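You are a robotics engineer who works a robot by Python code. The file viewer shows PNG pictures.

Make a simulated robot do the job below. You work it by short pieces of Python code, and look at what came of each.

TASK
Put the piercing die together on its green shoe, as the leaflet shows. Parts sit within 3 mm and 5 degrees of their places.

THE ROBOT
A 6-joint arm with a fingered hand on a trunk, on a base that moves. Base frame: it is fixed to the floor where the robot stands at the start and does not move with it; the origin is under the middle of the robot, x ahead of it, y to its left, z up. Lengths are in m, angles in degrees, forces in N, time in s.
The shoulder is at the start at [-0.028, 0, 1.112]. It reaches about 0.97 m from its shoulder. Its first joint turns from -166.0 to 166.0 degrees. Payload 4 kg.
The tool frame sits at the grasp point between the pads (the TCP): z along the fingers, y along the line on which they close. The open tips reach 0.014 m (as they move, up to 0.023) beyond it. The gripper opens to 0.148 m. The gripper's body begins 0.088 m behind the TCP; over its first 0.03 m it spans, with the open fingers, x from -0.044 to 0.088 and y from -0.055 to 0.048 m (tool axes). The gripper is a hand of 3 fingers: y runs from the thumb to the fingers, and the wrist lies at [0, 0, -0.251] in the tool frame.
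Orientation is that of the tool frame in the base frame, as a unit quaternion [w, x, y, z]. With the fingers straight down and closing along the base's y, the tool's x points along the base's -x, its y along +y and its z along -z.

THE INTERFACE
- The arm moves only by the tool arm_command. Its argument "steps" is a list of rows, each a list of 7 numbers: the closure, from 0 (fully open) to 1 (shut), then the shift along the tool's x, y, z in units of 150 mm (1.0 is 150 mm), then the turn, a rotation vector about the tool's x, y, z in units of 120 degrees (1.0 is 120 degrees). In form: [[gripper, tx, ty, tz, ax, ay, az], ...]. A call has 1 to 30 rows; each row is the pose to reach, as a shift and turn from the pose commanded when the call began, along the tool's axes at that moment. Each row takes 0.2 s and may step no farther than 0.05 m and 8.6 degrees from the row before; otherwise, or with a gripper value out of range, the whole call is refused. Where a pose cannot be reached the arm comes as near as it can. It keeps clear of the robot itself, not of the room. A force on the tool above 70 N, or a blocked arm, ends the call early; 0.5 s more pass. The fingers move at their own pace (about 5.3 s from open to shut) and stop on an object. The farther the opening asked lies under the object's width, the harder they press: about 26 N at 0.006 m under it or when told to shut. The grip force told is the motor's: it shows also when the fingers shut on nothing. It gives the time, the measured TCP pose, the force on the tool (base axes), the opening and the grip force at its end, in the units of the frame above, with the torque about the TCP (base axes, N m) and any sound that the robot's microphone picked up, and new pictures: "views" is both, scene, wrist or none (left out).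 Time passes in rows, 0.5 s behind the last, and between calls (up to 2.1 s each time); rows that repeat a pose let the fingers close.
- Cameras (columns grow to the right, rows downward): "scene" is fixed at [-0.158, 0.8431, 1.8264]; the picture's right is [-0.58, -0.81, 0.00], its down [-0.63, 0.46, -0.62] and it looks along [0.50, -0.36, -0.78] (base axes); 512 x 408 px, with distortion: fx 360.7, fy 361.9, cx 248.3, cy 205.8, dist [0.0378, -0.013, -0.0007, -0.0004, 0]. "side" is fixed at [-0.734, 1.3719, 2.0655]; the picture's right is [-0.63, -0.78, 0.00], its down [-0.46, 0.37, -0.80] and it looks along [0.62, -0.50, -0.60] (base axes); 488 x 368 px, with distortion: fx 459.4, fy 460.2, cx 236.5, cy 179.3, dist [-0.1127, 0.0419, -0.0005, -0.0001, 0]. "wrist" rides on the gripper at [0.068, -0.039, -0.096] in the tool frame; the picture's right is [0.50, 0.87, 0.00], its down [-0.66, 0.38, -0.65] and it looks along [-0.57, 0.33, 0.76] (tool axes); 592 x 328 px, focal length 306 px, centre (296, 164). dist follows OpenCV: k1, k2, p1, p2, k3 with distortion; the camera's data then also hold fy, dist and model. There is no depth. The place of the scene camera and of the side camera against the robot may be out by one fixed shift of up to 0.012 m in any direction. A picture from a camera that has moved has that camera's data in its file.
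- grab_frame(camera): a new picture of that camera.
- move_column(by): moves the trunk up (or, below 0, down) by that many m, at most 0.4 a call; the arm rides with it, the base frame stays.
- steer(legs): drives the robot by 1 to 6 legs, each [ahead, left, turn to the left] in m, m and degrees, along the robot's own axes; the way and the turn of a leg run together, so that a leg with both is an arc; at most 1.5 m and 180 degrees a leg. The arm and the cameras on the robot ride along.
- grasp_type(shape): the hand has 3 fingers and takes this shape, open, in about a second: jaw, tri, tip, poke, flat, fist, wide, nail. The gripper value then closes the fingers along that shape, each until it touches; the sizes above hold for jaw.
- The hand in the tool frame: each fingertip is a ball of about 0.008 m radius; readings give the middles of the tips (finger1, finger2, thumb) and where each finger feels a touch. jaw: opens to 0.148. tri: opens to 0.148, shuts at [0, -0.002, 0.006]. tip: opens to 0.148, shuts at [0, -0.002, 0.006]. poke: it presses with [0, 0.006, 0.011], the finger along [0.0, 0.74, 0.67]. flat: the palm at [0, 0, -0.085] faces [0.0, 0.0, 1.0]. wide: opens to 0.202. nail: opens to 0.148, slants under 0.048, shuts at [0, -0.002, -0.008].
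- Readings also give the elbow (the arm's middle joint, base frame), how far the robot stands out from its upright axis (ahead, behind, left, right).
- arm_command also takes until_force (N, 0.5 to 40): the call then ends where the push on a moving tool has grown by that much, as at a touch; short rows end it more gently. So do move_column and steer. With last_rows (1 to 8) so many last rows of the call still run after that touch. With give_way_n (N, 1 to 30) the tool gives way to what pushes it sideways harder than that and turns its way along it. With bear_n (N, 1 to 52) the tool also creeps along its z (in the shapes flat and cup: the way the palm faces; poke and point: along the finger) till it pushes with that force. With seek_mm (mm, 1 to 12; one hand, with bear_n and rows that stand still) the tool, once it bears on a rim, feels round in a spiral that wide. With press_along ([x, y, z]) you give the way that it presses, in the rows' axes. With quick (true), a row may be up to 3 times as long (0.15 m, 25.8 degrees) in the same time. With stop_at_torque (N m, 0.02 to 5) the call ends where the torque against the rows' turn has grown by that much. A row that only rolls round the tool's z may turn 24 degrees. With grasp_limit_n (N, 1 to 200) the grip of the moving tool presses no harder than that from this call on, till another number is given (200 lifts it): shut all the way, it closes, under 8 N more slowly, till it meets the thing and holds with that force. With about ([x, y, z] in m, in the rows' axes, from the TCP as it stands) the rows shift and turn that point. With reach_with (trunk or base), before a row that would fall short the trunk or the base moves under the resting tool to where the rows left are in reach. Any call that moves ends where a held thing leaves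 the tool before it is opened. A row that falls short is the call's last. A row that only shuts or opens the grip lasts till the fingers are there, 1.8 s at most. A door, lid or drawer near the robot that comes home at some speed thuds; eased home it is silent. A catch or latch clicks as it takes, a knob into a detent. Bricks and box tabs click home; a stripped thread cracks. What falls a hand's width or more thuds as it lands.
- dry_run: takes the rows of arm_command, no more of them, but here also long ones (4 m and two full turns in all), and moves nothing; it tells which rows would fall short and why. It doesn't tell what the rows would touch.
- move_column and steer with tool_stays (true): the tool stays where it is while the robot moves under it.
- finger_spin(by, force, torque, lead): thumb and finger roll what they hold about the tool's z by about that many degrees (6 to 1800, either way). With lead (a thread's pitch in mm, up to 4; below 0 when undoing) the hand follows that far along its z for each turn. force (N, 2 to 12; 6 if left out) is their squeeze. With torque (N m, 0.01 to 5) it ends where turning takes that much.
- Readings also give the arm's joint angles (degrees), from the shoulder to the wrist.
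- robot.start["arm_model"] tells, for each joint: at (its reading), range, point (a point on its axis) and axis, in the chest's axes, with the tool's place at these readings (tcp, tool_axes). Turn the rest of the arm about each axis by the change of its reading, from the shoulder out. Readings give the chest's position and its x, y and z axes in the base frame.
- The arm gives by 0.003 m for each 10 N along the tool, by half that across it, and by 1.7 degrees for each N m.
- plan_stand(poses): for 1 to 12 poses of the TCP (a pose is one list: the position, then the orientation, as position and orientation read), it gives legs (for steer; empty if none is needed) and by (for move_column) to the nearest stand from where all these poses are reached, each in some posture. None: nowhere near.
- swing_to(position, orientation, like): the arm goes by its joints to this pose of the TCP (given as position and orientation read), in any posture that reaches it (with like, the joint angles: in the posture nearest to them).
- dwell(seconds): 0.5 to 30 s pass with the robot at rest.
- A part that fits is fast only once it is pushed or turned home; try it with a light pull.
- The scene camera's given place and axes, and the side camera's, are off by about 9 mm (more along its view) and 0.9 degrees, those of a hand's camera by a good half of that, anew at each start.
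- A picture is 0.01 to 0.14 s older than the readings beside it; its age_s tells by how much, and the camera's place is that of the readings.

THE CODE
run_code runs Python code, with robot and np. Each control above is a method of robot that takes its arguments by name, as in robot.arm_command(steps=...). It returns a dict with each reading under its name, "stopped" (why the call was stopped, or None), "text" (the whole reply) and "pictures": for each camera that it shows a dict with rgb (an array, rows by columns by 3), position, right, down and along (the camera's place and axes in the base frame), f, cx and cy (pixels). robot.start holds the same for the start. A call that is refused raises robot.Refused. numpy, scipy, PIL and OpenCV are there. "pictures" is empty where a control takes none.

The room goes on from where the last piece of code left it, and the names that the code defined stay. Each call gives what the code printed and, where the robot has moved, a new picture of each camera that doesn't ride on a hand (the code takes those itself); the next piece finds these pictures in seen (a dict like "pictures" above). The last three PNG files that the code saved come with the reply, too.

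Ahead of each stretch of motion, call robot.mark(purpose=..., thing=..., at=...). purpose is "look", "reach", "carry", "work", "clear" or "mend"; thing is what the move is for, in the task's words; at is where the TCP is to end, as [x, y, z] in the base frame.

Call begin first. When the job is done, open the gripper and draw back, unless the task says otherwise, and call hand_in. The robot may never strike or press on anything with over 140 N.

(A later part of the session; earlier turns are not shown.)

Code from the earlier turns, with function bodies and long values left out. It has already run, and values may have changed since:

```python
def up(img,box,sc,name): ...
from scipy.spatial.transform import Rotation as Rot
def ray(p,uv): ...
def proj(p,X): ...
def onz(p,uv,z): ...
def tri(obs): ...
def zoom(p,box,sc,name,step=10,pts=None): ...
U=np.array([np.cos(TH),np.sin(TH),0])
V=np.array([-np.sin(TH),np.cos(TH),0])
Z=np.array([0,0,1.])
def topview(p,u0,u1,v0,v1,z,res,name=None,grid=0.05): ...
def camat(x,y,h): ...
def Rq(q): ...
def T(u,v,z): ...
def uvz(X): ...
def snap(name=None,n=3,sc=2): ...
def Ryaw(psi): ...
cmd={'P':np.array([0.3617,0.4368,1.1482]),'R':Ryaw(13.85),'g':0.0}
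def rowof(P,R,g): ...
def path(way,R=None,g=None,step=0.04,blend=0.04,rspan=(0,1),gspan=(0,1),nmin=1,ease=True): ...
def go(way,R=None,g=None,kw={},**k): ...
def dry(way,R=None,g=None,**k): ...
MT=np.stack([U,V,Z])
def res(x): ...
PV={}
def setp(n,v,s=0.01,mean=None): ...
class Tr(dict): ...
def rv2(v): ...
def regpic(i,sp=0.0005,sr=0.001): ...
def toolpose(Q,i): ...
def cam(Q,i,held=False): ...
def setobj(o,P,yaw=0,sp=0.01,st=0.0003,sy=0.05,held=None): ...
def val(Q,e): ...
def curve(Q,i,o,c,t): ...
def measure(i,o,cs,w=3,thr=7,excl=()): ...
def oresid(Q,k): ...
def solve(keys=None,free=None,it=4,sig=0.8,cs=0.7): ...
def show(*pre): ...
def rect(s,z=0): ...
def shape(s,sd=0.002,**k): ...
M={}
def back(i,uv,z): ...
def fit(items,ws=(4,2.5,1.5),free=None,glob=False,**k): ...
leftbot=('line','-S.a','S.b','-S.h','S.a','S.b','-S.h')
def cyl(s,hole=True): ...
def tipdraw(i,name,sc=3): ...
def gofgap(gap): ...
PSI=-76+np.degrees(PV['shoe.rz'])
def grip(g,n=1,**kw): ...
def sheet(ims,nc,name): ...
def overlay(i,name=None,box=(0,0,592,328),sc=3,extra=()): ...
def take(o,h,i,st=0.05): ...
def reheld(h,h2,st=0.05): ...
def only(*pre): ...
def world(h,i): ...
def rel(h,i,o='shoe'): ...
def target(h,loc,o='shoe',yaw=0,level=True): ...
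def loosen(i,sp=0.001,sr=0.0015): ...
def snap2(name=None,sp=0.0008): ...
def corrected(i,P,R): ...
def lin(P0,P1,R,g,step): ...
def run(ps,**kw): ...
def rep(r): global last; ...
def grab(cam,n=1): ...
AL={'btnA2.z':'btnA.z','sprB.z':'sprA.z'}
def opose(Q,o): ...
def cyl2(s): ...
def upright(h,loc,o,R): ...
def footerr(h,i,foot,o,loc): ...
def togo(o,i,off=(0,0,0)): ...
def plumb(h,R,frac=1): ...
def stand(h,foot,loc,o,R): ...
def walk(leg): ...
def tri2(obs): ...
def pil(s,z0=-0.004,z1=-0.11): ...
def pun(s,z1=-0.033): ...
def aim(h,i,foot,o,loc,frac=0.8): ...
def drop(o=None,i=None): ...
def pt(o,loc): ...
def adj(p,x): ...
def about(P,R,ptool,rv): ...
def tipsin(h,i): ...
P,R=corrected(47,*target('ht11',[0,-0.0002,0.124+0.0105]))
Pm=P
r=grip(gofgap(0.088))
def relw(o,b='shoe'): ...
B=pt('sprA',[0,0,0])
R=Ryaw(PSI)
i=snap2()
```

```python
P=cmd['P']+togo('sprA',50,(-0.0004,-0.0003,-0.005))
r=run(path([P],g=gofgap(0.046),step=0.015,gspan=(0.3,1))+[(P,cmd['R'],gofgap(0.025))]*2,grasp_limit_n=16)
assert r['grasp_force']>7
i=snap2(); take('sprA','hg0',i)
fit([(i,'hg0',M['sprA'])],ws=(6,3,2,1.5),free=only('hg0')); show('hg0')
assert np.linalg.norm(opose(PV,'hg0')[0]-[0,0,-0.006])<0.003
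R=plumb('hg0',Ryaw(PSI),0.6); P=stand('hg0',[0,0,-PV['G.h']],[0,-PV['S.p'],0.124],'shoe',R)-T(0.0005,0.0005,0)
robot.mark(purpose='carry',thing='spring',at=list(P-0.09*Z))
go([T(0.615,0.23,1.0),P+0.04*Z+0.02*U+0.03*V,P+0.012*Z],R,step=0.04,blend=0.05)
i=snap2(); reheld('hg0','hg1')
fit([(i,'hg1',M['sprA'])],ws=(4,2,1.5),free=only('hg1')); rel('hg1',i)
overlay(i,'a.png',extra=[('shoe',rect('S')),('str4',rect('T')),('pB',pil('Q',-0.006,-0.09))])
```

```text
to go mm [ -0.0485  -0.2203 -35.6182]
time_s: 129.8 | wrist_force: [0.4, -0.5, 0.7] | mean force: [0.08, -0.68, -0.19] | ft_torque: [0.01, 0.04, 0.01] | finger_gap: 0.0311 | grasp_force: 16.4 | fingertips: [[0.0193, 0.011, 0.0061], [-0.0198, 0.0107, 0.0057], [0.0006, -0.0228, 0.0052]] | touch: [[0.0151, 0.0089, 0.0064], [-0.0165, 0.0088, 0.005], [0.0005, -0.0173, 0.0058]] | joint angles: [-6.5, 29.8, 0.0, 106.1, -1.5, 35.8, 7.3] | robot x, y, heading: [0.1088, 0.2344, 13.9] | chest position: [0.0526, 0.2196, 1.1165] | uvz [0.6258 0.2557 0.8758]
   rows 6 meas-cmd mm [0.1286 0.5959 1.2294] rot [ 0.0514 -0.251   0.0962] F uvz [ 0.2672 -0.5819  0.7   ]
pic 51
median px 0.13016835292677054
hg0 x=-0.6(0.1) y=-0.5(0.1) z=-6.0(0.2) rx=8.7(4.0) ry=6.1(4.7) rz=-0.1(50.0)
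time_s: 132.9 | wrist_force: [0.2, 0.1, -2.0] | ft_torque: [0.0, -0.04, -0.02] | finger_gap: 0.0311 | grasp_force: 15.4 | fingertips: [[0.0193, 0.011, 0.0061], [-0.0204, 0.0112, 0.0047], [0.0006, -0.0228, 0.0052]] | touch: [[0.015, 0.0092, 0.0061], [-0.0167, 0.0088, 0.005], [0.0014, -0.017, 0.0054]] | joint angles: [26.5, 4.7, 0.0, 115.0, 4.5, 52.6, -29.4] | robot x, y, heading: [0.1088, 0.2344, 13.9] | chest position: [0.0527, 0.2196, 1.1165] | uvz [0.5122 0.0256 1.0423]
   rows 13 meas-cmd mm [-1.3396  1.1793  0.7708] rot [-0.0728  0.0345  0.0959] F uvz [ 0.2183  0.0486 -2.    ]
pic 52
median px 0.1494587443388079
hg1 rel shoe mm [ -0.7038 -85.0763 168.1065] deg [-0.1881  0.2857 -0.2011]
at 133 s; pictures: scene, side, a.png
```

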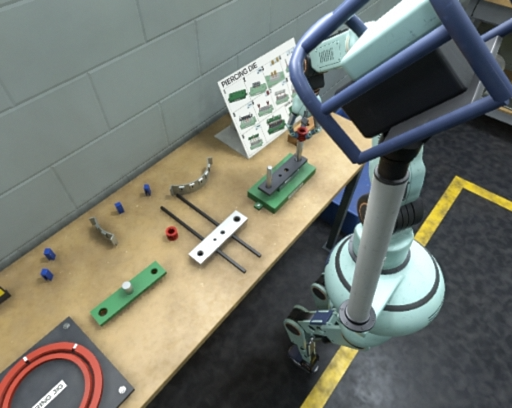

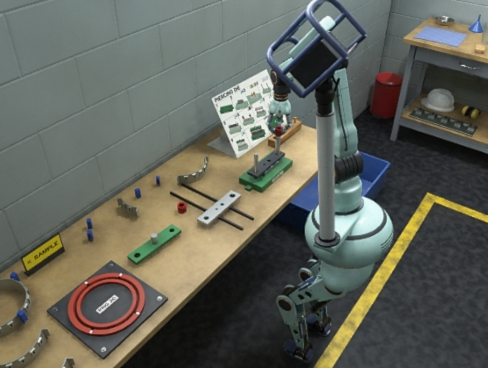

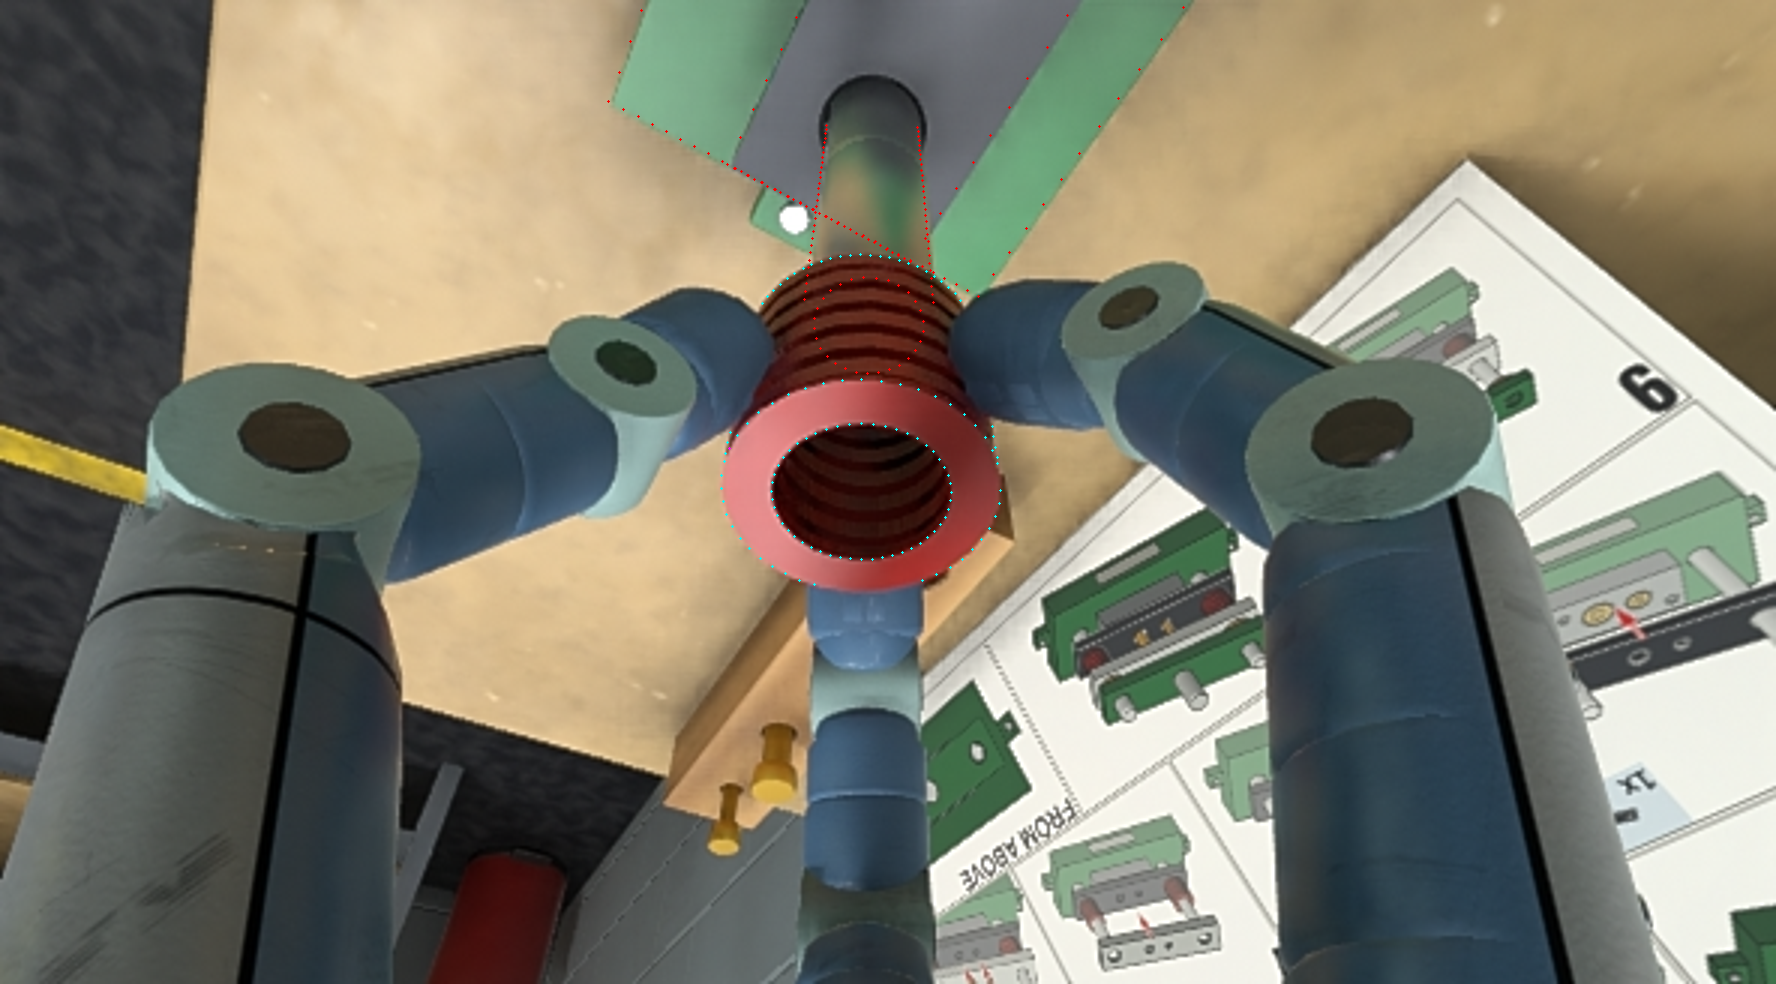

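```python
fit([(52,'shoe',rect('S')),(52,'str4',rect('T')[:2])],ws=(3,1.5),free=only('c52'),excl=[(243,52,315,200)]); rel('hg1',52)
P,R=aim('hg1',52,[0,0,-PV['G.h']],'shoe',[0,-PV['S.p'],0.124],0.5); Pm=P; print(uvz(P-cmd['P']))
r=run([(P+0.005*Z,R,cmd['g'])]+lin(P+0.005*Z,P-0.095*Z,R,cmd['g'],0.005),until_force=7)
print('depth',Pm[2]-r['position'][2])
i=snap2(); reheld('hg1','hg2')
fit([(i,'hg2',M['sprA'][:2])],ws=(3,2,1.5),free=only('hg2'),excl=[(250,165,330,328)])
fit([(i,'shoe',rect('S')),(i,'str4',rect('T')[:2])],ws=(3,2,1.5),free=only(f'c{i}'),excl=[(180,84,400,328)]); rel('hg2',i)
overlay(i,'a.png')
```

```text
median px 0.17763921512259326
hg1 rel shoe mm [ -1.4692 -84.5024 167.3699] deg [-0.1748  0.3304 -0.1962]
[ 0.0016 -0.0006 -0.0119]
time_s: 137.8 | wrist_force: [-0.4, 0.7, 1.4] | ft_torque: [0.01, 0.05, 0.01] | finger_gap: 0.0315 | grasp_force: 16.3 | fingertips: [[0.0193, 0.011, 0.0061], [-0.0204, 0.0112, 0.0047], [0.0006, -0.0228, 0.0052]] | touch: [[0.0146, 0.0084, 0.0065], [-0.0156, 0.0084, 0.0043], [0.0008, -0.0167, 0.0058]] | joint angles: [25.7, 14.9, 0.0, 120.6, 6.4, 36.6, -31.0] | robot x, y, heading: [0.1088, 0.2344, 13.9] | chest position: [0.0525, 0.2196, 1.1165] | stopped in row 21: the force on the tool changed by as much as was asked; the commanded pose now lies on the row's line, as far along as the tool got | uvz [0.5145 0.0255 0.9396]
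   rows 21 meas-cmd mm [-0.6887  1.6017 -0.    ] rot [ 0.1389 -0.0015  0.0974] F uvz [-0.2188  0.776   1.4   ]
depth 0.09000231515157742
pic 53
median px 0.1796050169541722
median px 0.19097841758289483
hg2 rel shoe mm [  0.8162 -84.9167  66.3287] deg [ 0.1945 -0.0942 -0.2039]
at 138 s; pictures: scene, side, a.png
```

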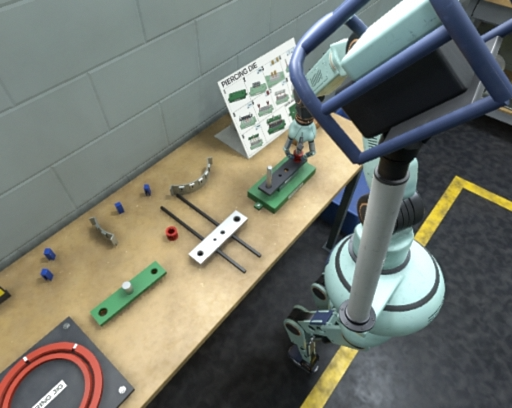

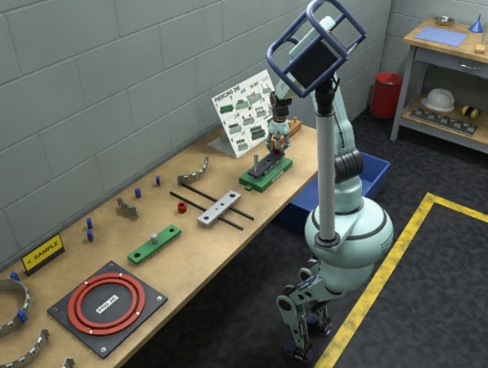

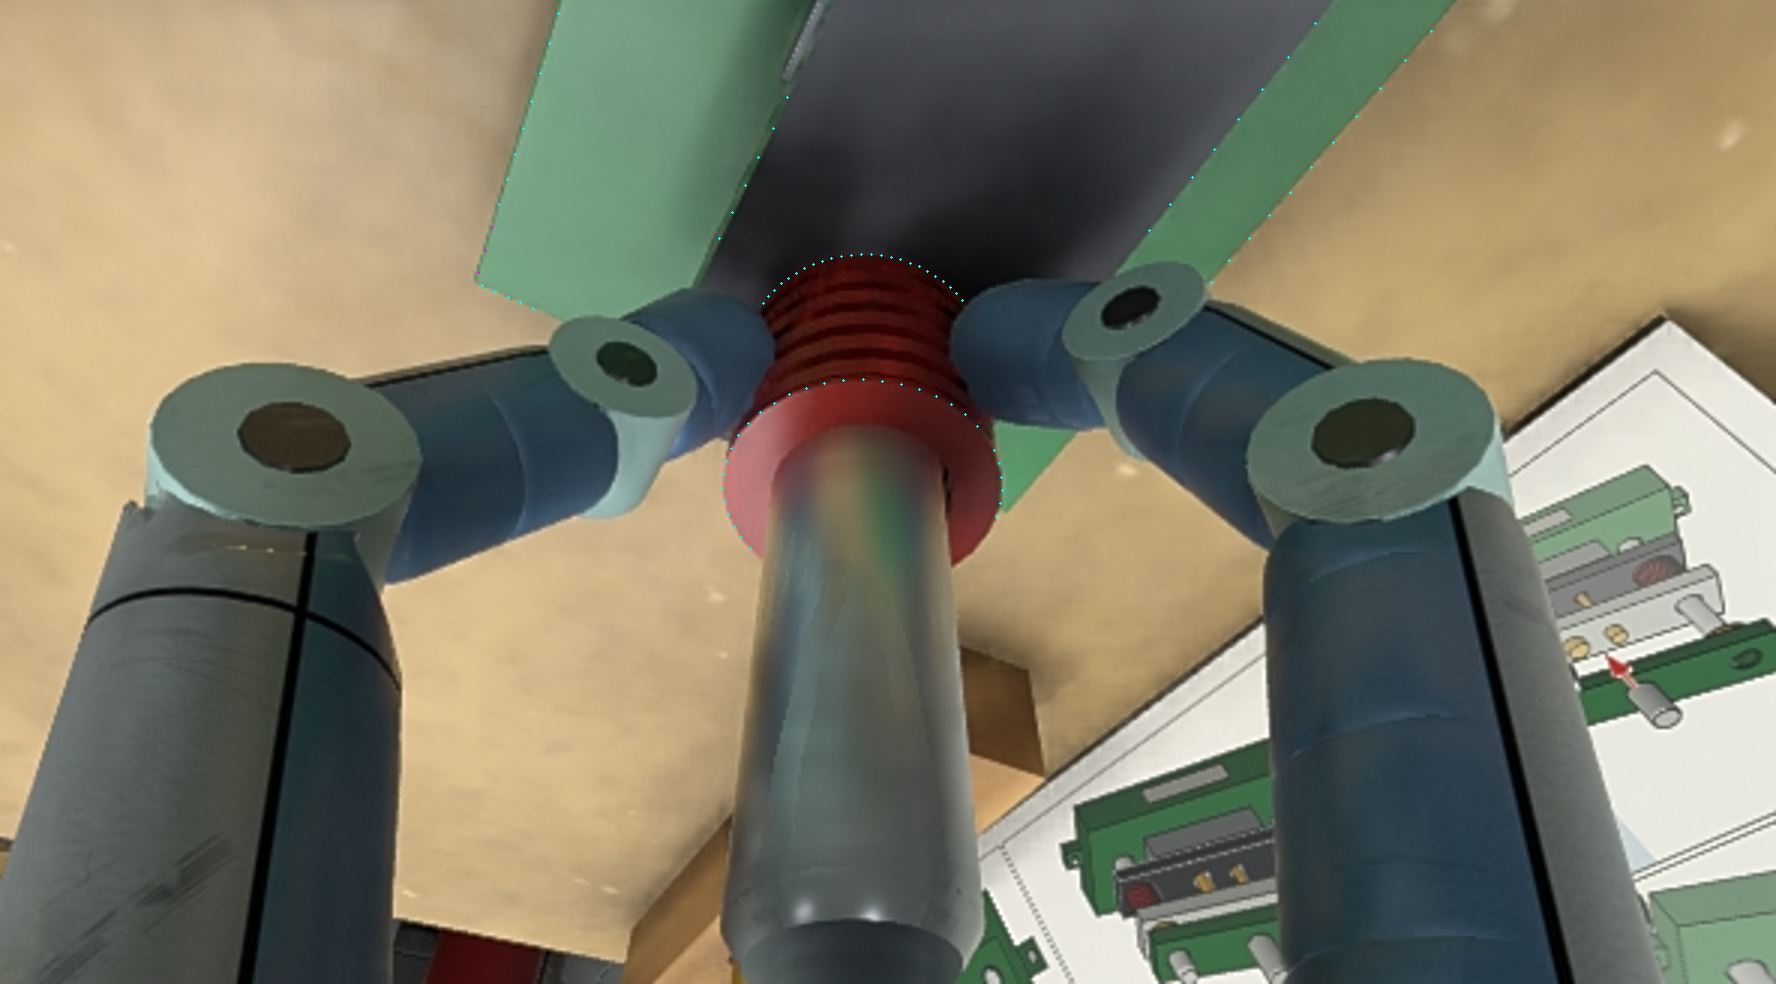

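```python
robot.mark(purpose='clear',thing='spring',at=list(cmd['P']+0.1*Z))
grip(gofgap(0.054))
B=pt('sprB',[0,0,0]); R=Ryaw(PSI)
robot.mark(purpose='reach',thing='second spring',at=list(B-0.005*Z))
go([cmd['P']+0.122*Z,T(0.585,0.27,1.05),B+0.08*Z,B+0.03*Z],R,step=0.045,blend=0.035)
i=snap2()
fit([(i,'sprB',M['sprB'])],ws=(5,3,1.5),free=only(f'c{i}')); togo('sprB',i); show(f'c{i}')
overlay(i,'a.png')
```

```text
time_s: 139.0 | wrist_force: [0.0, 0.1, -0.4] | mean force: [-0.02, 0.11, 0.86] | ft_torque: [-0.01, 0.0, -0.02] | finger_gap: 0.0537 | grasp_force: 0.0 | fingertips: [[0.0296, 0.0177, 0.0059], [-0.03, 0.0166, 0.0062], [-0.0001, -0.0333, 0.0056]] | joint angles: [25.7, 15.0, 0.0, 120.6, 6.4, 36.6, -31.0] | robot x, y, heading: [0.1088, 0.2344, 13.9] | chest position: [0.0526, 0.2196, 1.1165] | uvz [0.5146 0.0256 0.9392]
   rows 1 meas-cmd mm [-0.5675  1.6746 -0.4   ] rot [ 0.1389 -0.0015  0.0974] F uvz [ 0.0242  0.097  -0.4   ]
time_s: 143.5 | wrist_force: [-0.3, -0.4, 0.0] | ft_torque: [-0.02, -0.05, 0.0] | finger_gap: 0.0539 | grasp_force: 0.0 | fingertips: [[0.0296, 0.0177, 0.0059], [-0.03, 0.0166, 0.0062], [-0.0001, -0.0333, 0.0056]] | joint angles: [-32.7, 40.7, 0.0, 78.9, -5.8, 53.3, 35.5] | robot x, y, heading: [0.1088, 0.2344, 13.9] | chest position: [0.0526, 0.2196, 1.1165] | uvz [0.6481 0.5198 0.909 ]
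   rows 20 meas-cmd mm [ 1.6564  0.6909 -1.1889] rot [-0.0387 -0.3219 -0.0646] F uvz [-0.3879 -0.3155  0.    ]
pic 54
median px 0.1764418287158796
to go mm [ -0.5926   0.5155 -28.5011]
c54 x=-0.1(0.1) rx=0.3(1.2) y=-0.6(0.1) ry=0.4(1.2) z=-1.1(0.3) rz=0.0(1.3)
at 143 s; pictures: scene, side, a.png
```

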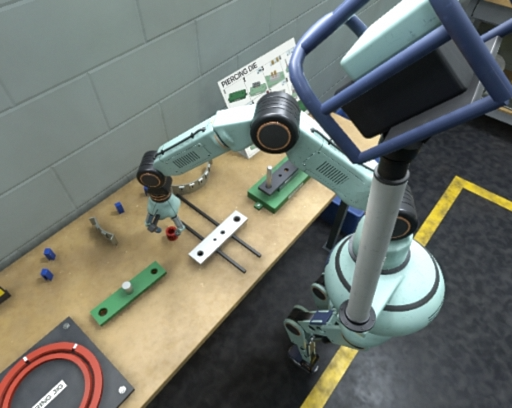

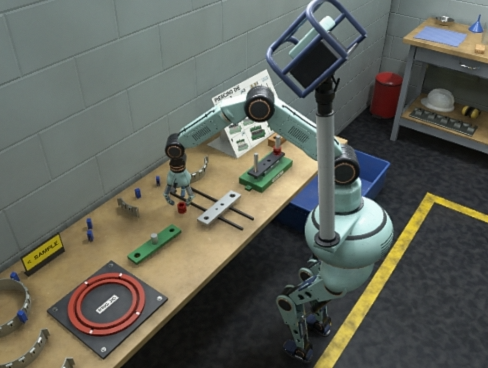

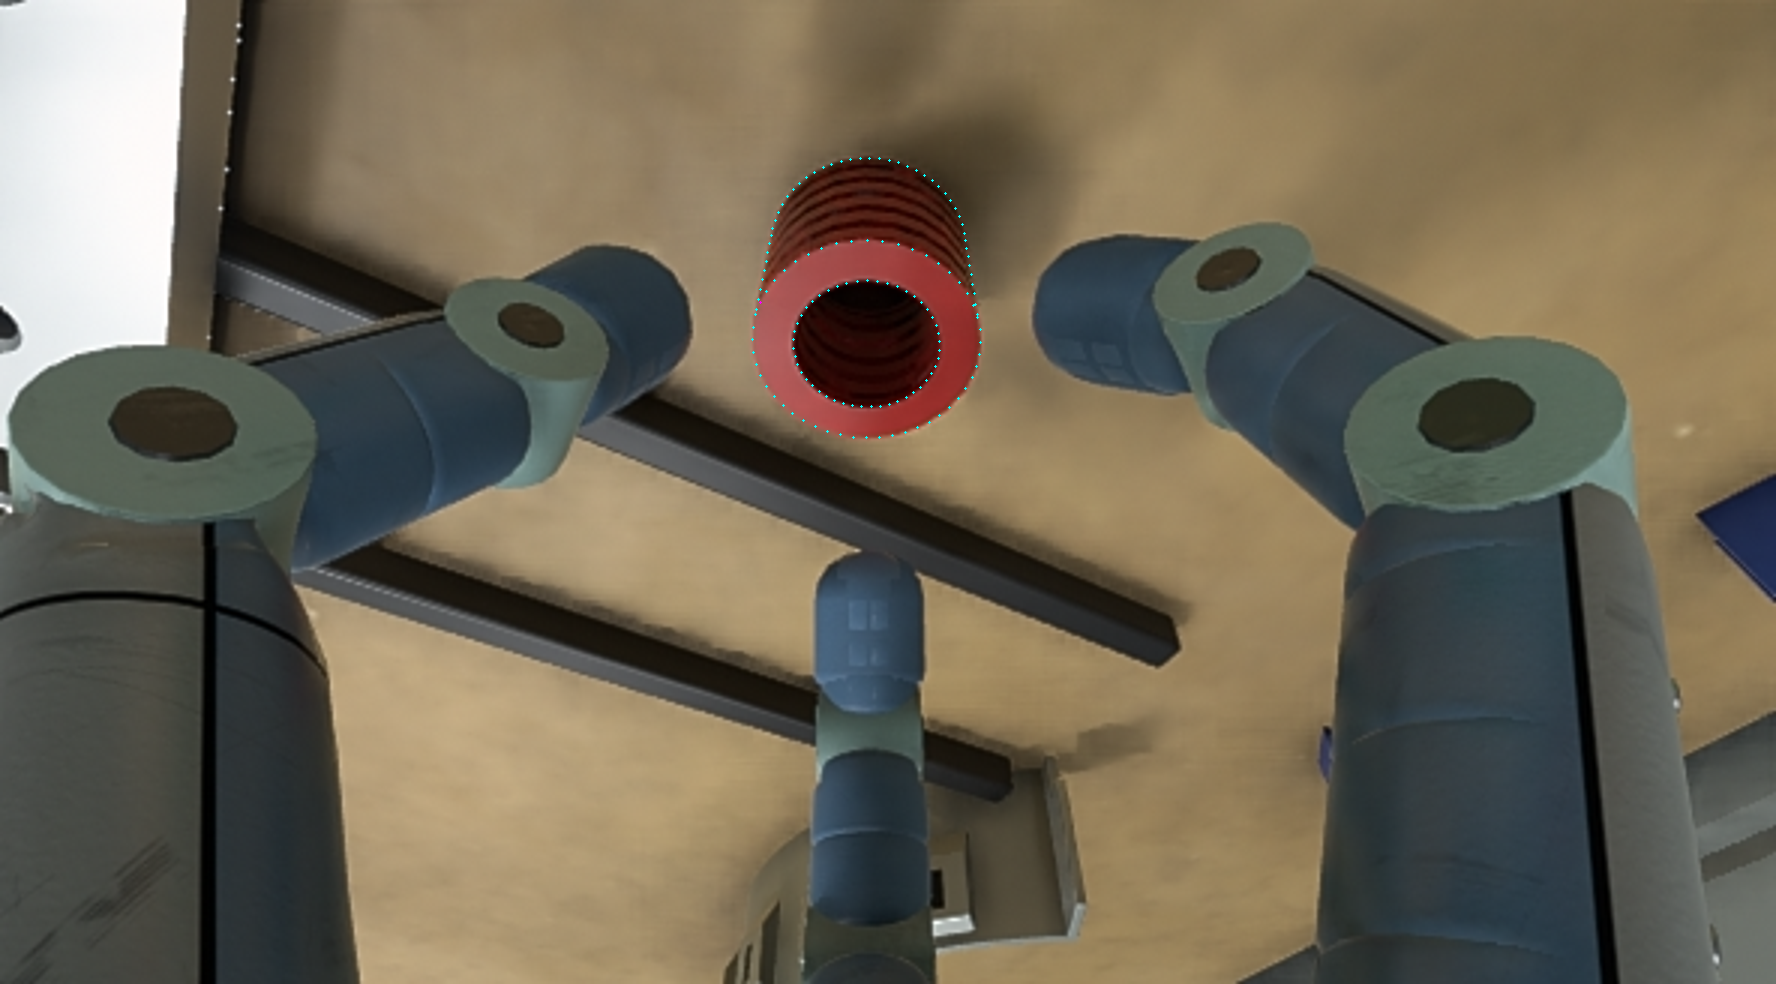

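```python
P=cmd['P']+togo('sprB',54,(0,0,-0.0055))
r=run(path([P],g=gofgap(0.046),step=0.015,gspan=(0.3,1))+[(P,cmd['R'],gofgap(0.025))]*2,grasp_limit_n=16)
assert r['grasp_force']>7
i=snap2(); take('sprB','hh0',i)
fit([(i,'hh0',M['sprA'])],ws=(6,3,2,1.5),free=only('hh0')); show('hh0')
assert np.linalg.norm(opose(PV,'hh0')[0]-[0,0,-0.006])<0.003
R=plumb('hh0',Ryaw(PSI),0.6); P=stand('hh0',[0,0,-PV['G.h']],[0,PV['S.p'],0.124],'shoe',R)-T(0,0.0005,0)
robot.mark(purpose='carry',thing='second spring',at=list(P-0.09*Z))
go([cmd['P']+0.08*Z-0.01*V,P+0.04*Z+0.01*U+0.03*V,P+0.012*Z],R,step=0.042,blend=0.05)
i=snap2(); reheld('hh0','hh1')
fit([(i,'hh1',M['sprA'])],ws=(4,2,1.5),free=only('hh1'))
fit([(i,'shoe',rect('S')),(i,'str4',rect('T')[:3])],ws=(3,1.5),free=only(f'c{i}'),excl=[(180,84,400,230)]); rel('hh1',i)
overlay(i,'a.png',extra=[('pS',pil('R',-0.006,-0.09))])
```

```text
to go mm [ -0.5925   0.5155 -34.0011]
time_s: 145.6 | wrist_force: [-0.6, -0.4, 0.1] | mean force: [0.1, -0.28, -0.07] | ft_torque: [-0.02, 0.01, 0.01] | finger_gap: 0.0314 | grasp_force: 15.7 | fingertips: [[0.0187, 0.011, 0.005], [-0.0204, 0.0114, 0.0047], [-0.0006, -0.0216, 0.0047]] | touch: [[0.0149, 0.0078, 0.0049], [-0.0165, 0.0099, 0.0044], [-0.0013, -0.0164, 0.0045]] | joint angles: [-32.5, 43.7, 0.0, 79.5, -6.0, 49.8, 35.7] | robot x, y, heading: [0.1088, 0.2344, 13.9] | chest position: [0.0527, 0.2196, 1.1165] | uvz [0.6462 0.5196 0.8761]
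   rows 5 meas-cmd mm [ 0.3331 -0.0683 -0.0878] rot [ 0.0514 -0.2511 -0.0646] F uvz [-0.6789 -0.243   0.1   ]
pic 55
median px 0.1324646977545522
hh0 x=-0.5(0.1) y=0.2(0.1) z=-5.5(0.2) rx=12.2(3.9) ry=-2.8(4.6) rz=0.0(50.0)
time_s: 149.0 | wrist_force: [-0.9, 0.0, -0.5] | ft_torque: [0.02, -0.02, -0.01] | finger_gap: 0.0315 | grasp_force: 15.8 | fingertips: [[0.0187, 0.011, 0.005], [-0.0204, 0.0114, 0.0047], [-0.0006, -0.0216, 0.0047]] | touch: [[0.0151, 0.0091, 0.0052], [-0.0158, 0.0087, 0.0051], [-0.0011, -0.0169, 0.0051]] | joint angles: [0.6, -1.3, 0.0, 121.6, -0.1, 51.2, -1.0] | robot x, y, heading: [0.1087, 0.2344, 13.9] | chest position: [0.0526, 0.2196, 1.1165] | uvz [0.5111 0.1961 1.042 ]
   rows 14 meas-cmd mm [-1.6262  1.5044  0.0266] rot [ 0.2372 -0.0852 -0.0642] F uvz [-0.8733  0.2177 -0.5   ]
pic 56
median px 0.1411635041909855
median px 0.12097382879443605
hh1 rel shoe mm [ -0.6605  84.9802 167.9629] deg [ 0.5173  0.072  -0.2325]
at 149 s; pictures: scene, side, a.png
```

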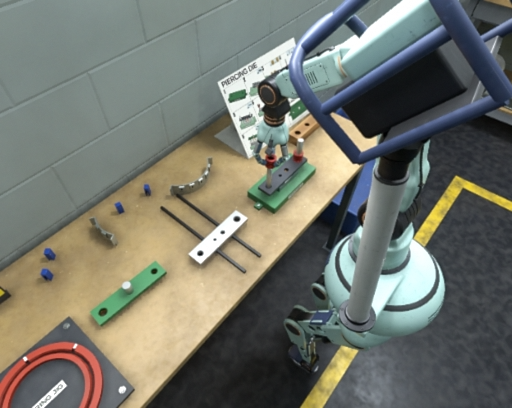

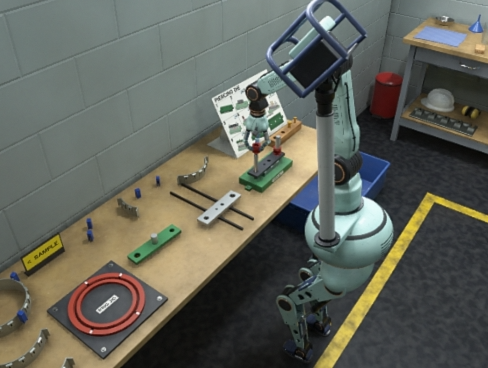

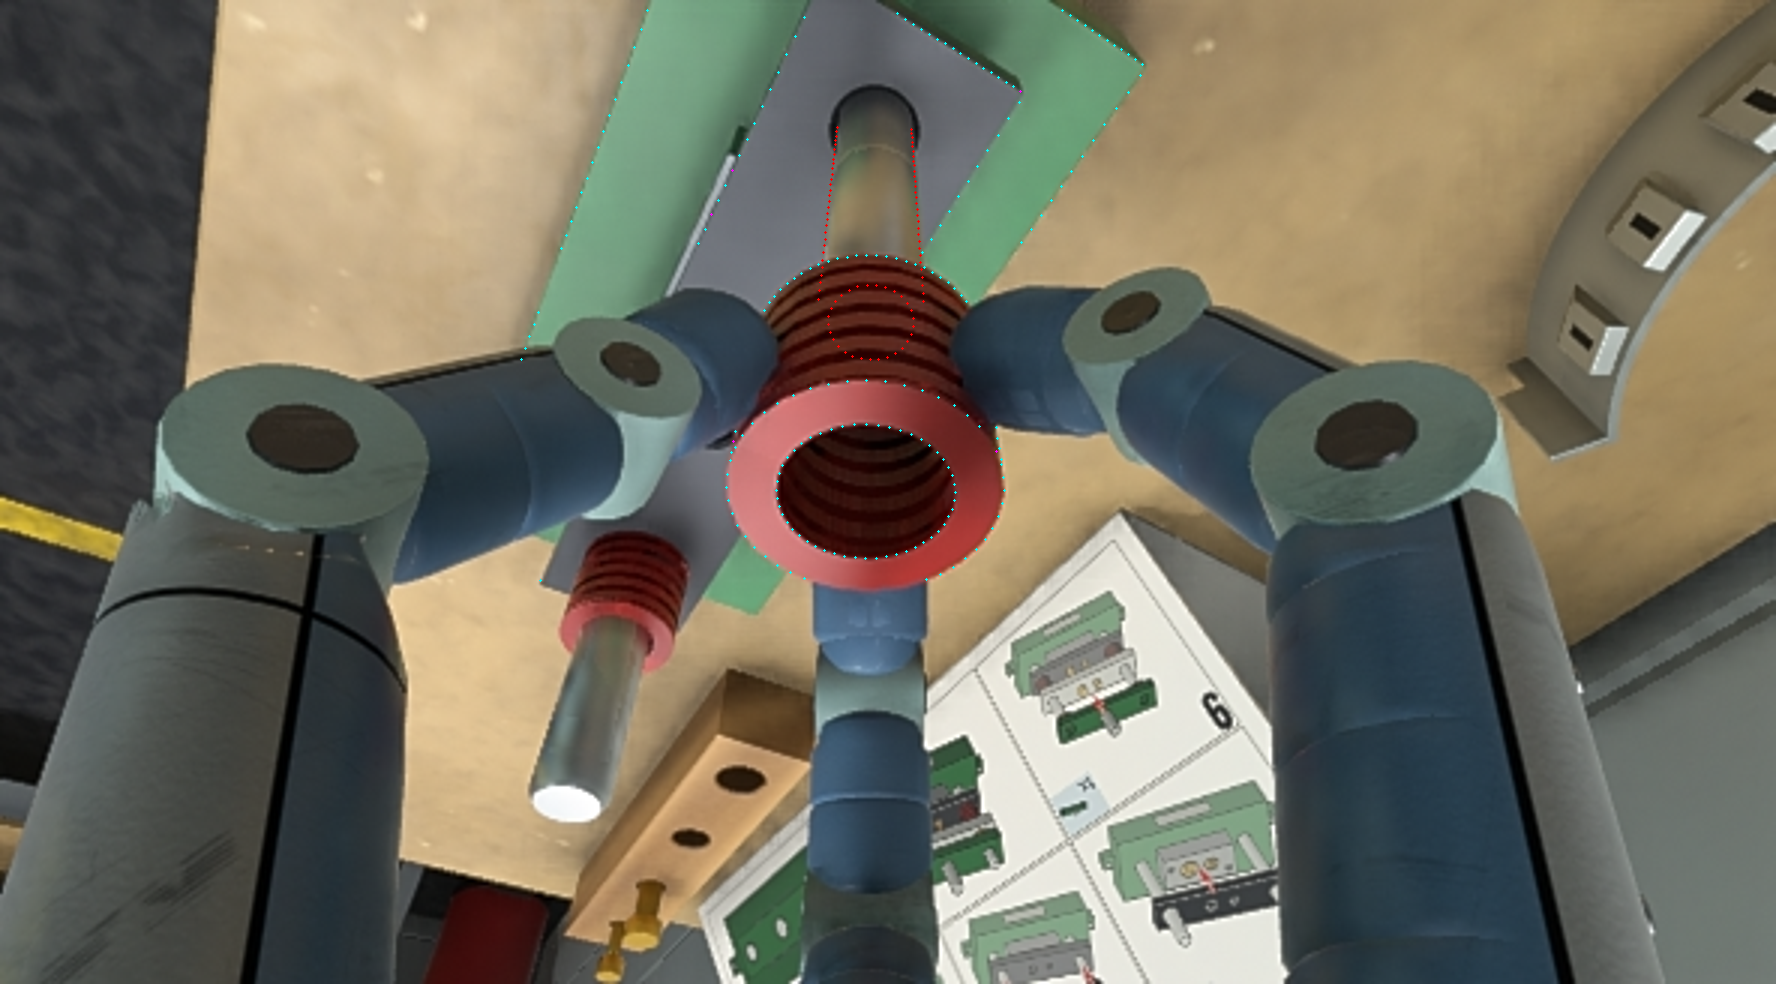

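```python
P,R=aim('hh1',56,[0,0,-PV['G.h']],'shoe',[0,PV['S.p'],0.124],0.5); Pm=P
r=run([(P+0.005*Z,R,cmd['g'])]+lin(P+0.005*Z,P-0.095*Z-0.0009*U,R,cmd['g'],0.005),until_force=7)
print('depth',Pm[2]-r['position'][2])
i=snap2(); reheld('hh1','hh2')
fit([(i,'hh2',M['sprA'][:2])],ws=(3,2,1.5),free=only('hh2'),excl=[(250,165,330,328)])
fit([(i,'shoe',rect('S')),(i,'str4',rect('T')[:3])],ws=(3,2,1.5),free=only(f'c{i}'),excl=[(140,84,420,328)]); rel('hh2',i)
overlay(i,'a.png')
```

```text
time_s: 154.1 | wrist_force: [0.0, 0.2, 1.4] | ft_torque: [0.04, 0.01, -0.02] | finger_gap: 0.0321 | grasp_force: 16.4 | fingertips: [[0.019, 0.0094, 0.0052], [-0.0201, 0.0108, 0.0041], [0.0004, -0.0229, 0.005]] | touch: [[0.0155, 0.007, 0.0054], [-0.0157, 0.0067, 0.0054], [-0.0006, -0.0174, 0.0048]] | joint angles: [0.3, 9.9, 0.0, 127.7, -1.5, 34.1, 0.5] | robot x, y, heading: [0.1088, 0.2344, 13.9] | chest position: [0.0526, 0.2195, 1.1165] | stopped in row 22: the force on the tool changed by as much as was asked; the commanded pose now lies on the row's line, as far along as the tool got | uvz [0.5129 0.1943 0.9413]
   rows 22 meas-cmd mm [ 0.3476 -0.2708 -0.0031] rot [-0.2409 -0.0428  0.0963] F uvz [0.0484 0.1941 1.4   ]
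depth 0.08814863679793494
pic 57
median px 0.15106810499105372
median px 0.2873491432004837
hh2 rel shoe mm [-0.6541 84.1523 66.6292] deg [-0.1198 -0.3283 -0.1534]
at 154 s; pictures: scene, side, a.png
```

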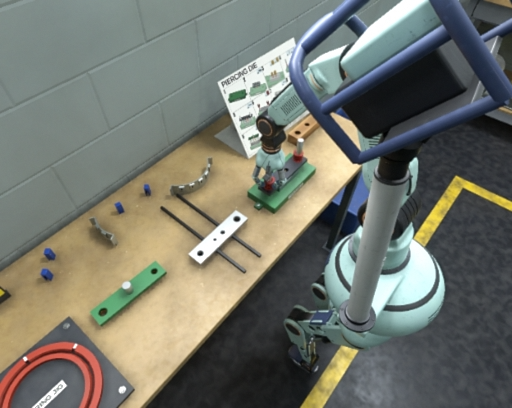

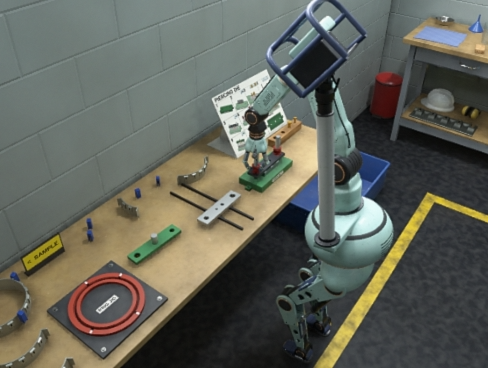

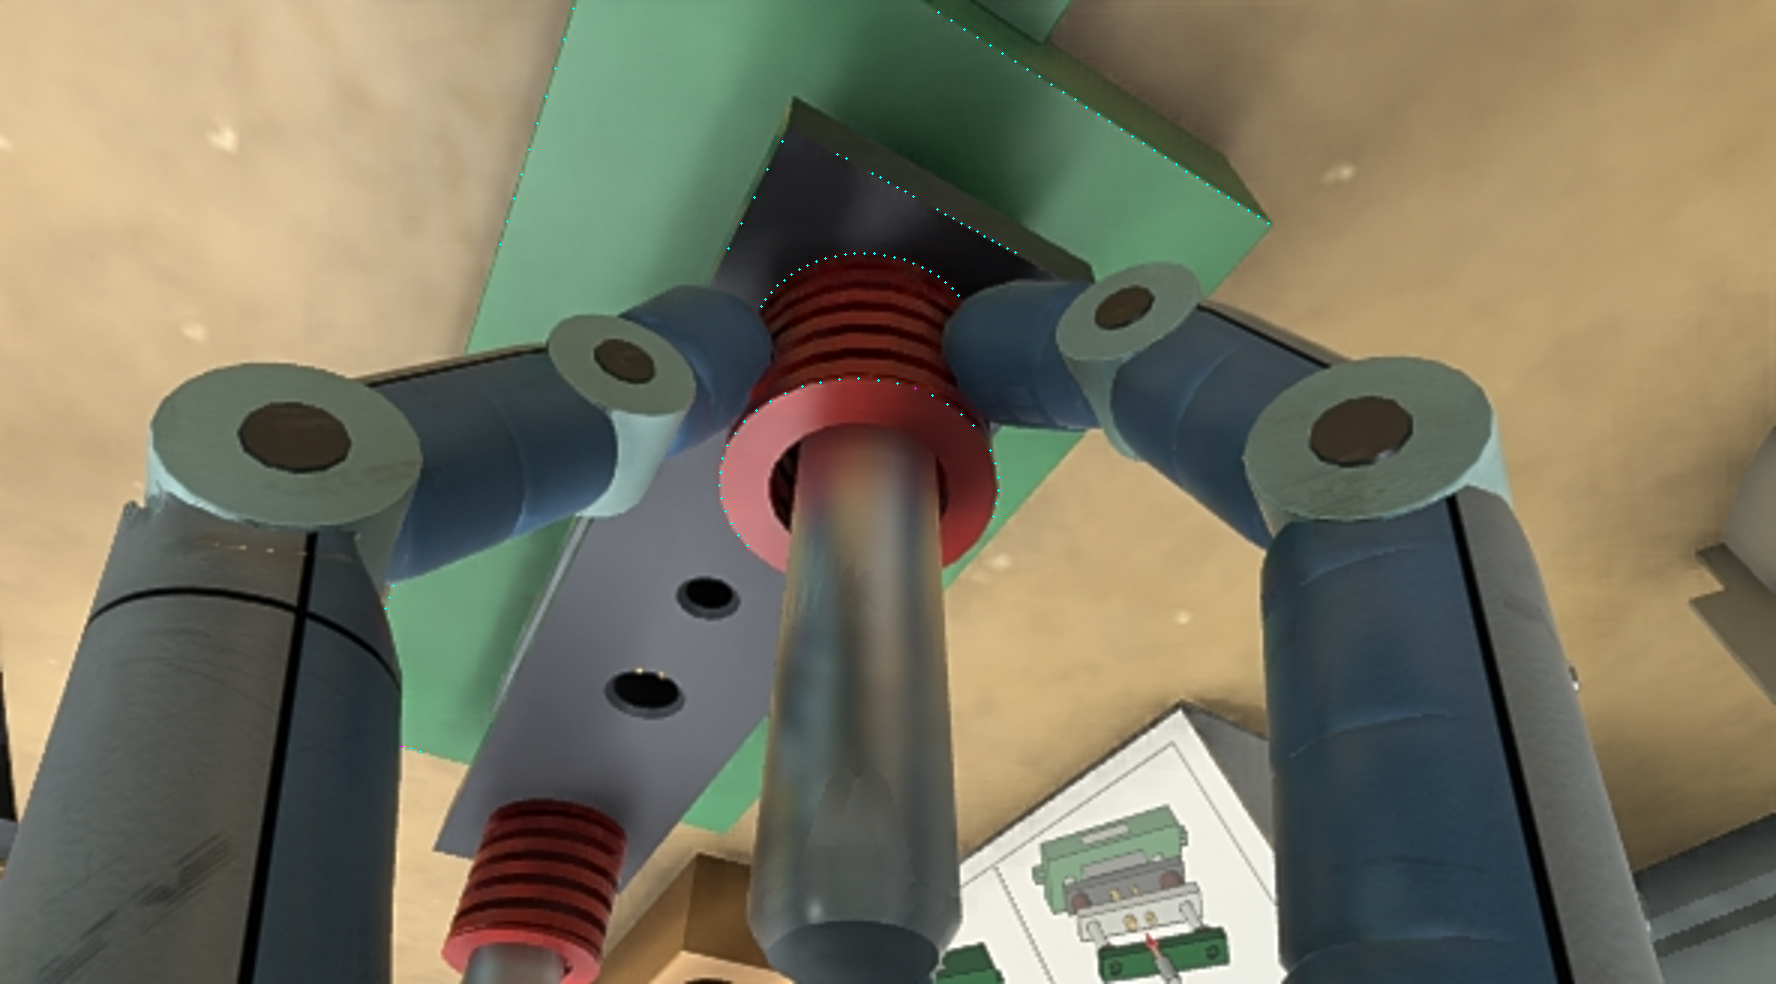

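```python
robot.mark(purpose='clear',thing='second spring',at=list(cmd['P']+0.1*Z))
grip(gofgap(0.05))
B=pt('pp',[0.010,0.001,0]); R=Ryaw(-76+np.degrees(PV['pp.rz']))
robot.mark(purpose='reach',thing='punch plate',at=list(B))
go([cmd['P']+0.122*Z,B+0.15*Z,B+0.04*Z],R,gofgap(0.100),step=0.04,blend=0.033,gspan=(0.1,0.85))
i=snap2(); setobj('pp2',opose(PV,'pp')[0],np.degrees(PV['pp.rz'])); AL['pp2.z']='pp.z'
fit([(i,'pp2',M['pp']),(i,'shoe',[rect('S')[2],leftbot])],ws=(5,3,1.5),free=only(f'c{i}','pp2','P'),glob=True); togo('pp2',i); show(f'c{i}','pp2','P')
overlay(i,'a.png')
```

```text
time_s: 155.1 | wrist_force: [-0.9, -0.5, 0.0] | mean force: [0.44, -0.08, 0.9] | ft_torque: [0.03, 0.01, -0.01] | finger_gap: 0.0501 | grasp_force: 0.1 | fingertips: [[0.0281, 0.016, 0.005], [-0.0282, 0.016, 0.0048], [-0.0002, -0.0328, 0.0066]] | joint angles: [0.2, 9.9, 0.0, 127.7, -1.5, 34.1, 0.6] | robot x, y, heading: [0.1087, 0.2344, 13.9] | chest position: [0.0526, 0.2196, 1.1165] | uvz [0.5126 0.1944 0.9409]
   rows 1 meas-cmd mm [ 0.0565 -0.1983 -0.4031] rot [-0.2216  0.1181  0.0953] F uvz [-0.9942 -0.2674  0.    ]
time_s: 158.5 | wrist_force: [0.1, -0.4, -0.5] | ft_torque: [0.02, -0.01, -0.02] | finger_gap: 0.096 | grasp_force: 0.0 | fingertips: [[0.0496, 0.0283, 0.0058], [-0.0491, 0.0274, 0.005], [-0.0008, -0.057, 0.0053]] | joint angles: [-31.0, 23.3, 0.0, 112.4, -7.3, 37.6, 36.2] | robot x, y, heading: [0.1088, 0.2344, 13.9] | chest position: [0.0527, 0.2197, 1.1165] | uvz [0.5328 0.4322 0.9126]
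   rows 15 meas-cmd mm [ 0.5554  1.7427 -1.4871] rot [-0.3925  0.1293  0.0797] F uvz [ 0.0003 -0.4123 -0.5   ]
pic 58
median px 0.12938417297640778
to go mm [-10.5465  -1.0277 -38.6871]
c58 x=0.0(0.8) rx=0.4(1.1) y=-0.7(0.4) ry=-0.0(1.1) z=-0.3(0.2) rz=0.0(1.3)
pp2 x=522.2(0.8) y=429.4(0.3) z=874.1(0.0) rx=-0.1(0.3) ry=0.0(0.3) rz=11.7(1.6)
P a=26.2(0.0) b=110.3(0.1) rB=12.6(0.1) rS=9.8(0.4) v1=-16.1(0.0) v2=20.1(0.0) r1=8.0(0.1) r2=5.7(0.1) h=14.1(0.1)
at 158 s; pictures: scene, side, a.png
```

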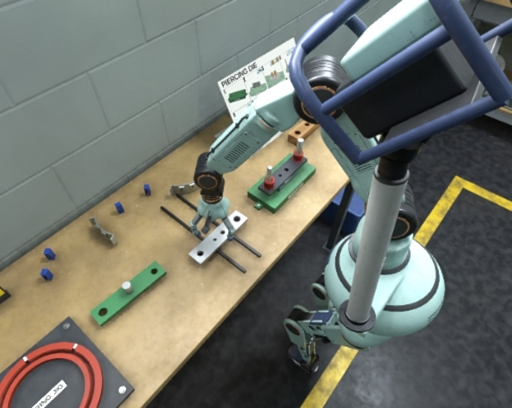

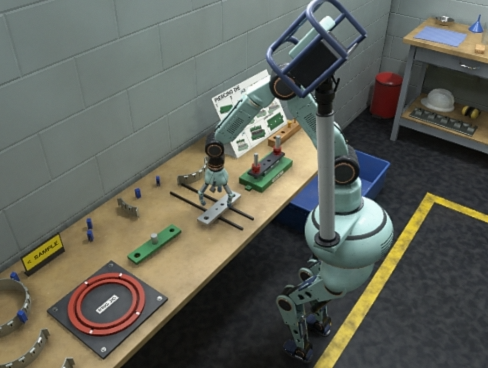

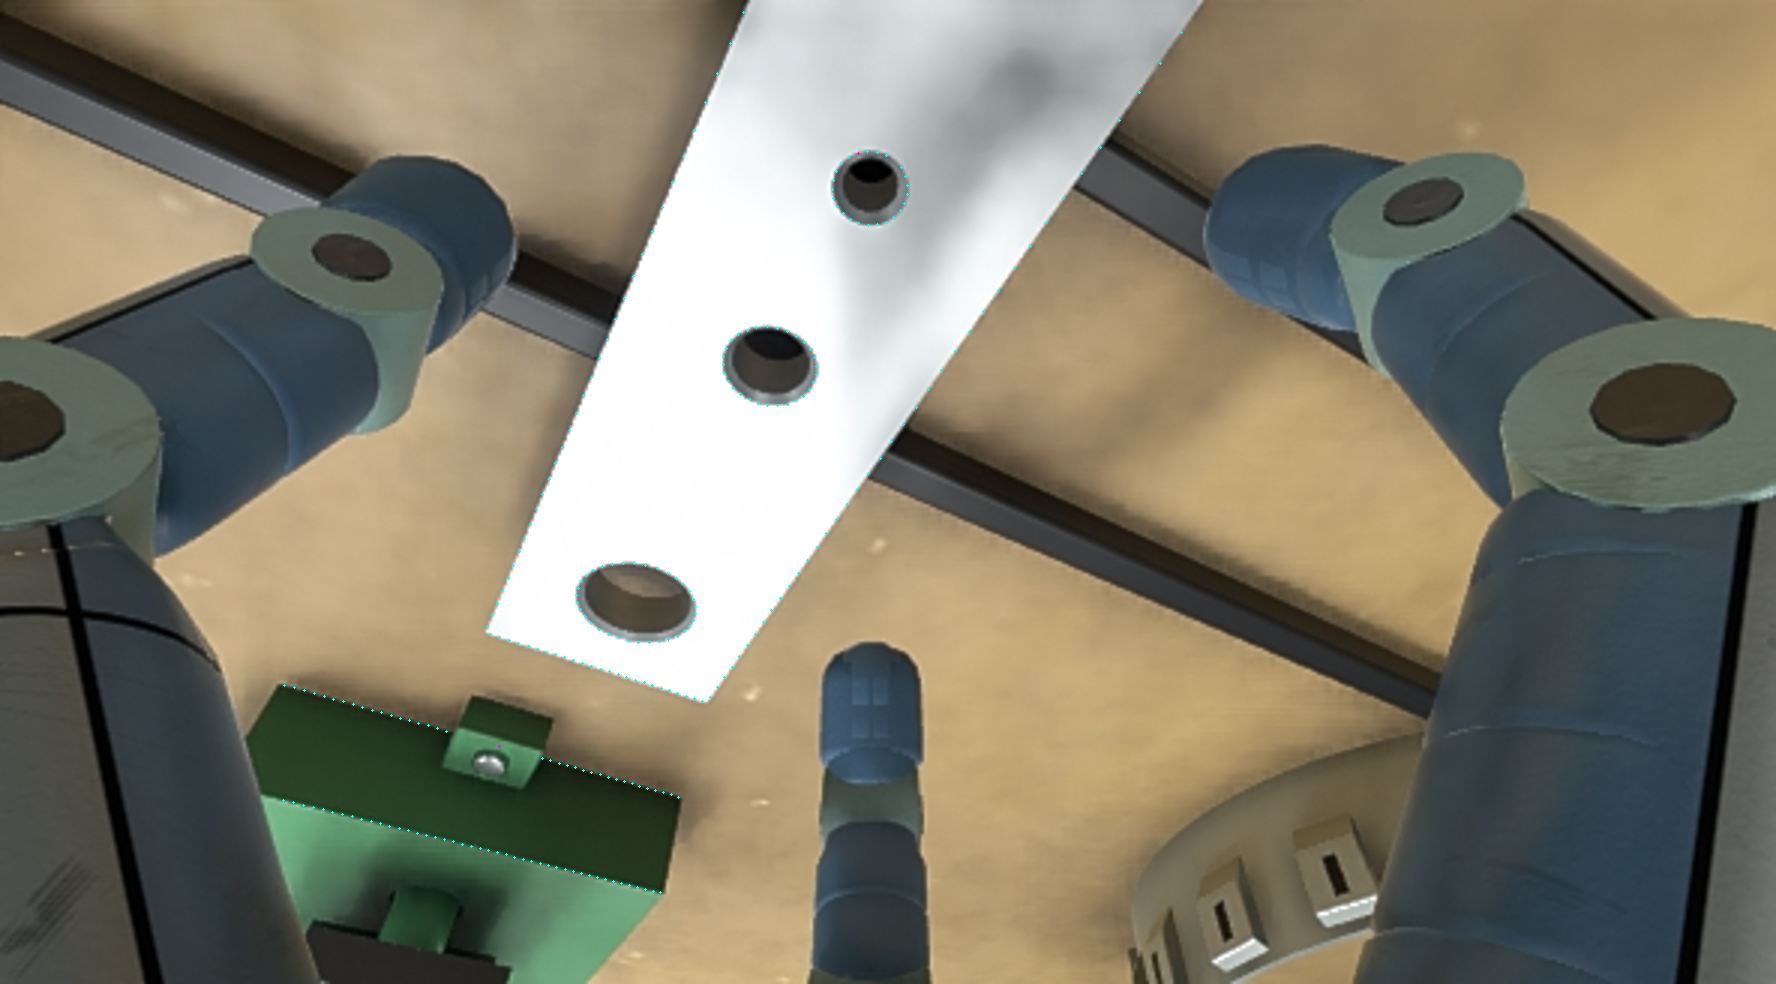

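```python
P=cmd['P']+togo('pp2',58,(0.0125,0.0008,0.0022)); R=Ryaw(-76+np.degrees(PV['pp2.rz']))
r=run(path([P],R,g=gofgap(0.09),step=0.014)+[(P,R,gofgap(0.068))],grasp_limit_n=200)
i=snap2(); take('pp2','hp0',i)
fit([(i,'hp0',M['pp'])],ws=(10,6,3,1.5),free=only('hp0')); rel('hp0',i,'pp2'); tipsin('hp0',i)
overlay(i,'a.png')
```

```text
to go mm [  1.9433  -0.0813 -36.4872]
time_s: 160.9 | wrist_force: [1.4, 0.2, 1.0] | ft_torque: [-0.03, 0.03, 0.03] | finger_gap: 0.0637 | grasp_force: 4.8 | fingertips: [[0.0297, 0.0193, 0.0048], [-0.0301, 0.0206, 0.0045], [-0.0004, -0.0435, 0.0066]] | touch: [[0.03, 0.0154, 0.0055], [-0.0304, 0.0151, 0.0047], [0.0005, -0.037, 0.0059]] | joint angles: [-30.5, 27.4, 0.0, 112.9, -8.0, 32.8, 36.2] | robot x, y, heading: [0.1088, 0.2344, 13.9] | chest position: [0.0528, 0.2196, 1.1165] | uvz [0.5341 0.4313 0.8761]
   rows 5 meas-cmd mm [-0.0776  0.8789 -1.4999] rot [ 0.      0.     -0.1288] F uvz [ 1.4068 -0.1446  1.    ]
pic 59
median px 0.14877829297563694
hp0 rel pp2 mm [ 0.1819  0.5155 -0.1253] deg [-0.0253  0.0507 -0.1064]
tips in part frame mm [[31.1, 30.0, -1.8], [32.4, -29.8, -1.4], [-31.7, -0.1, -3.6]]
at 161 s; pictures: scene, side, a.png
```

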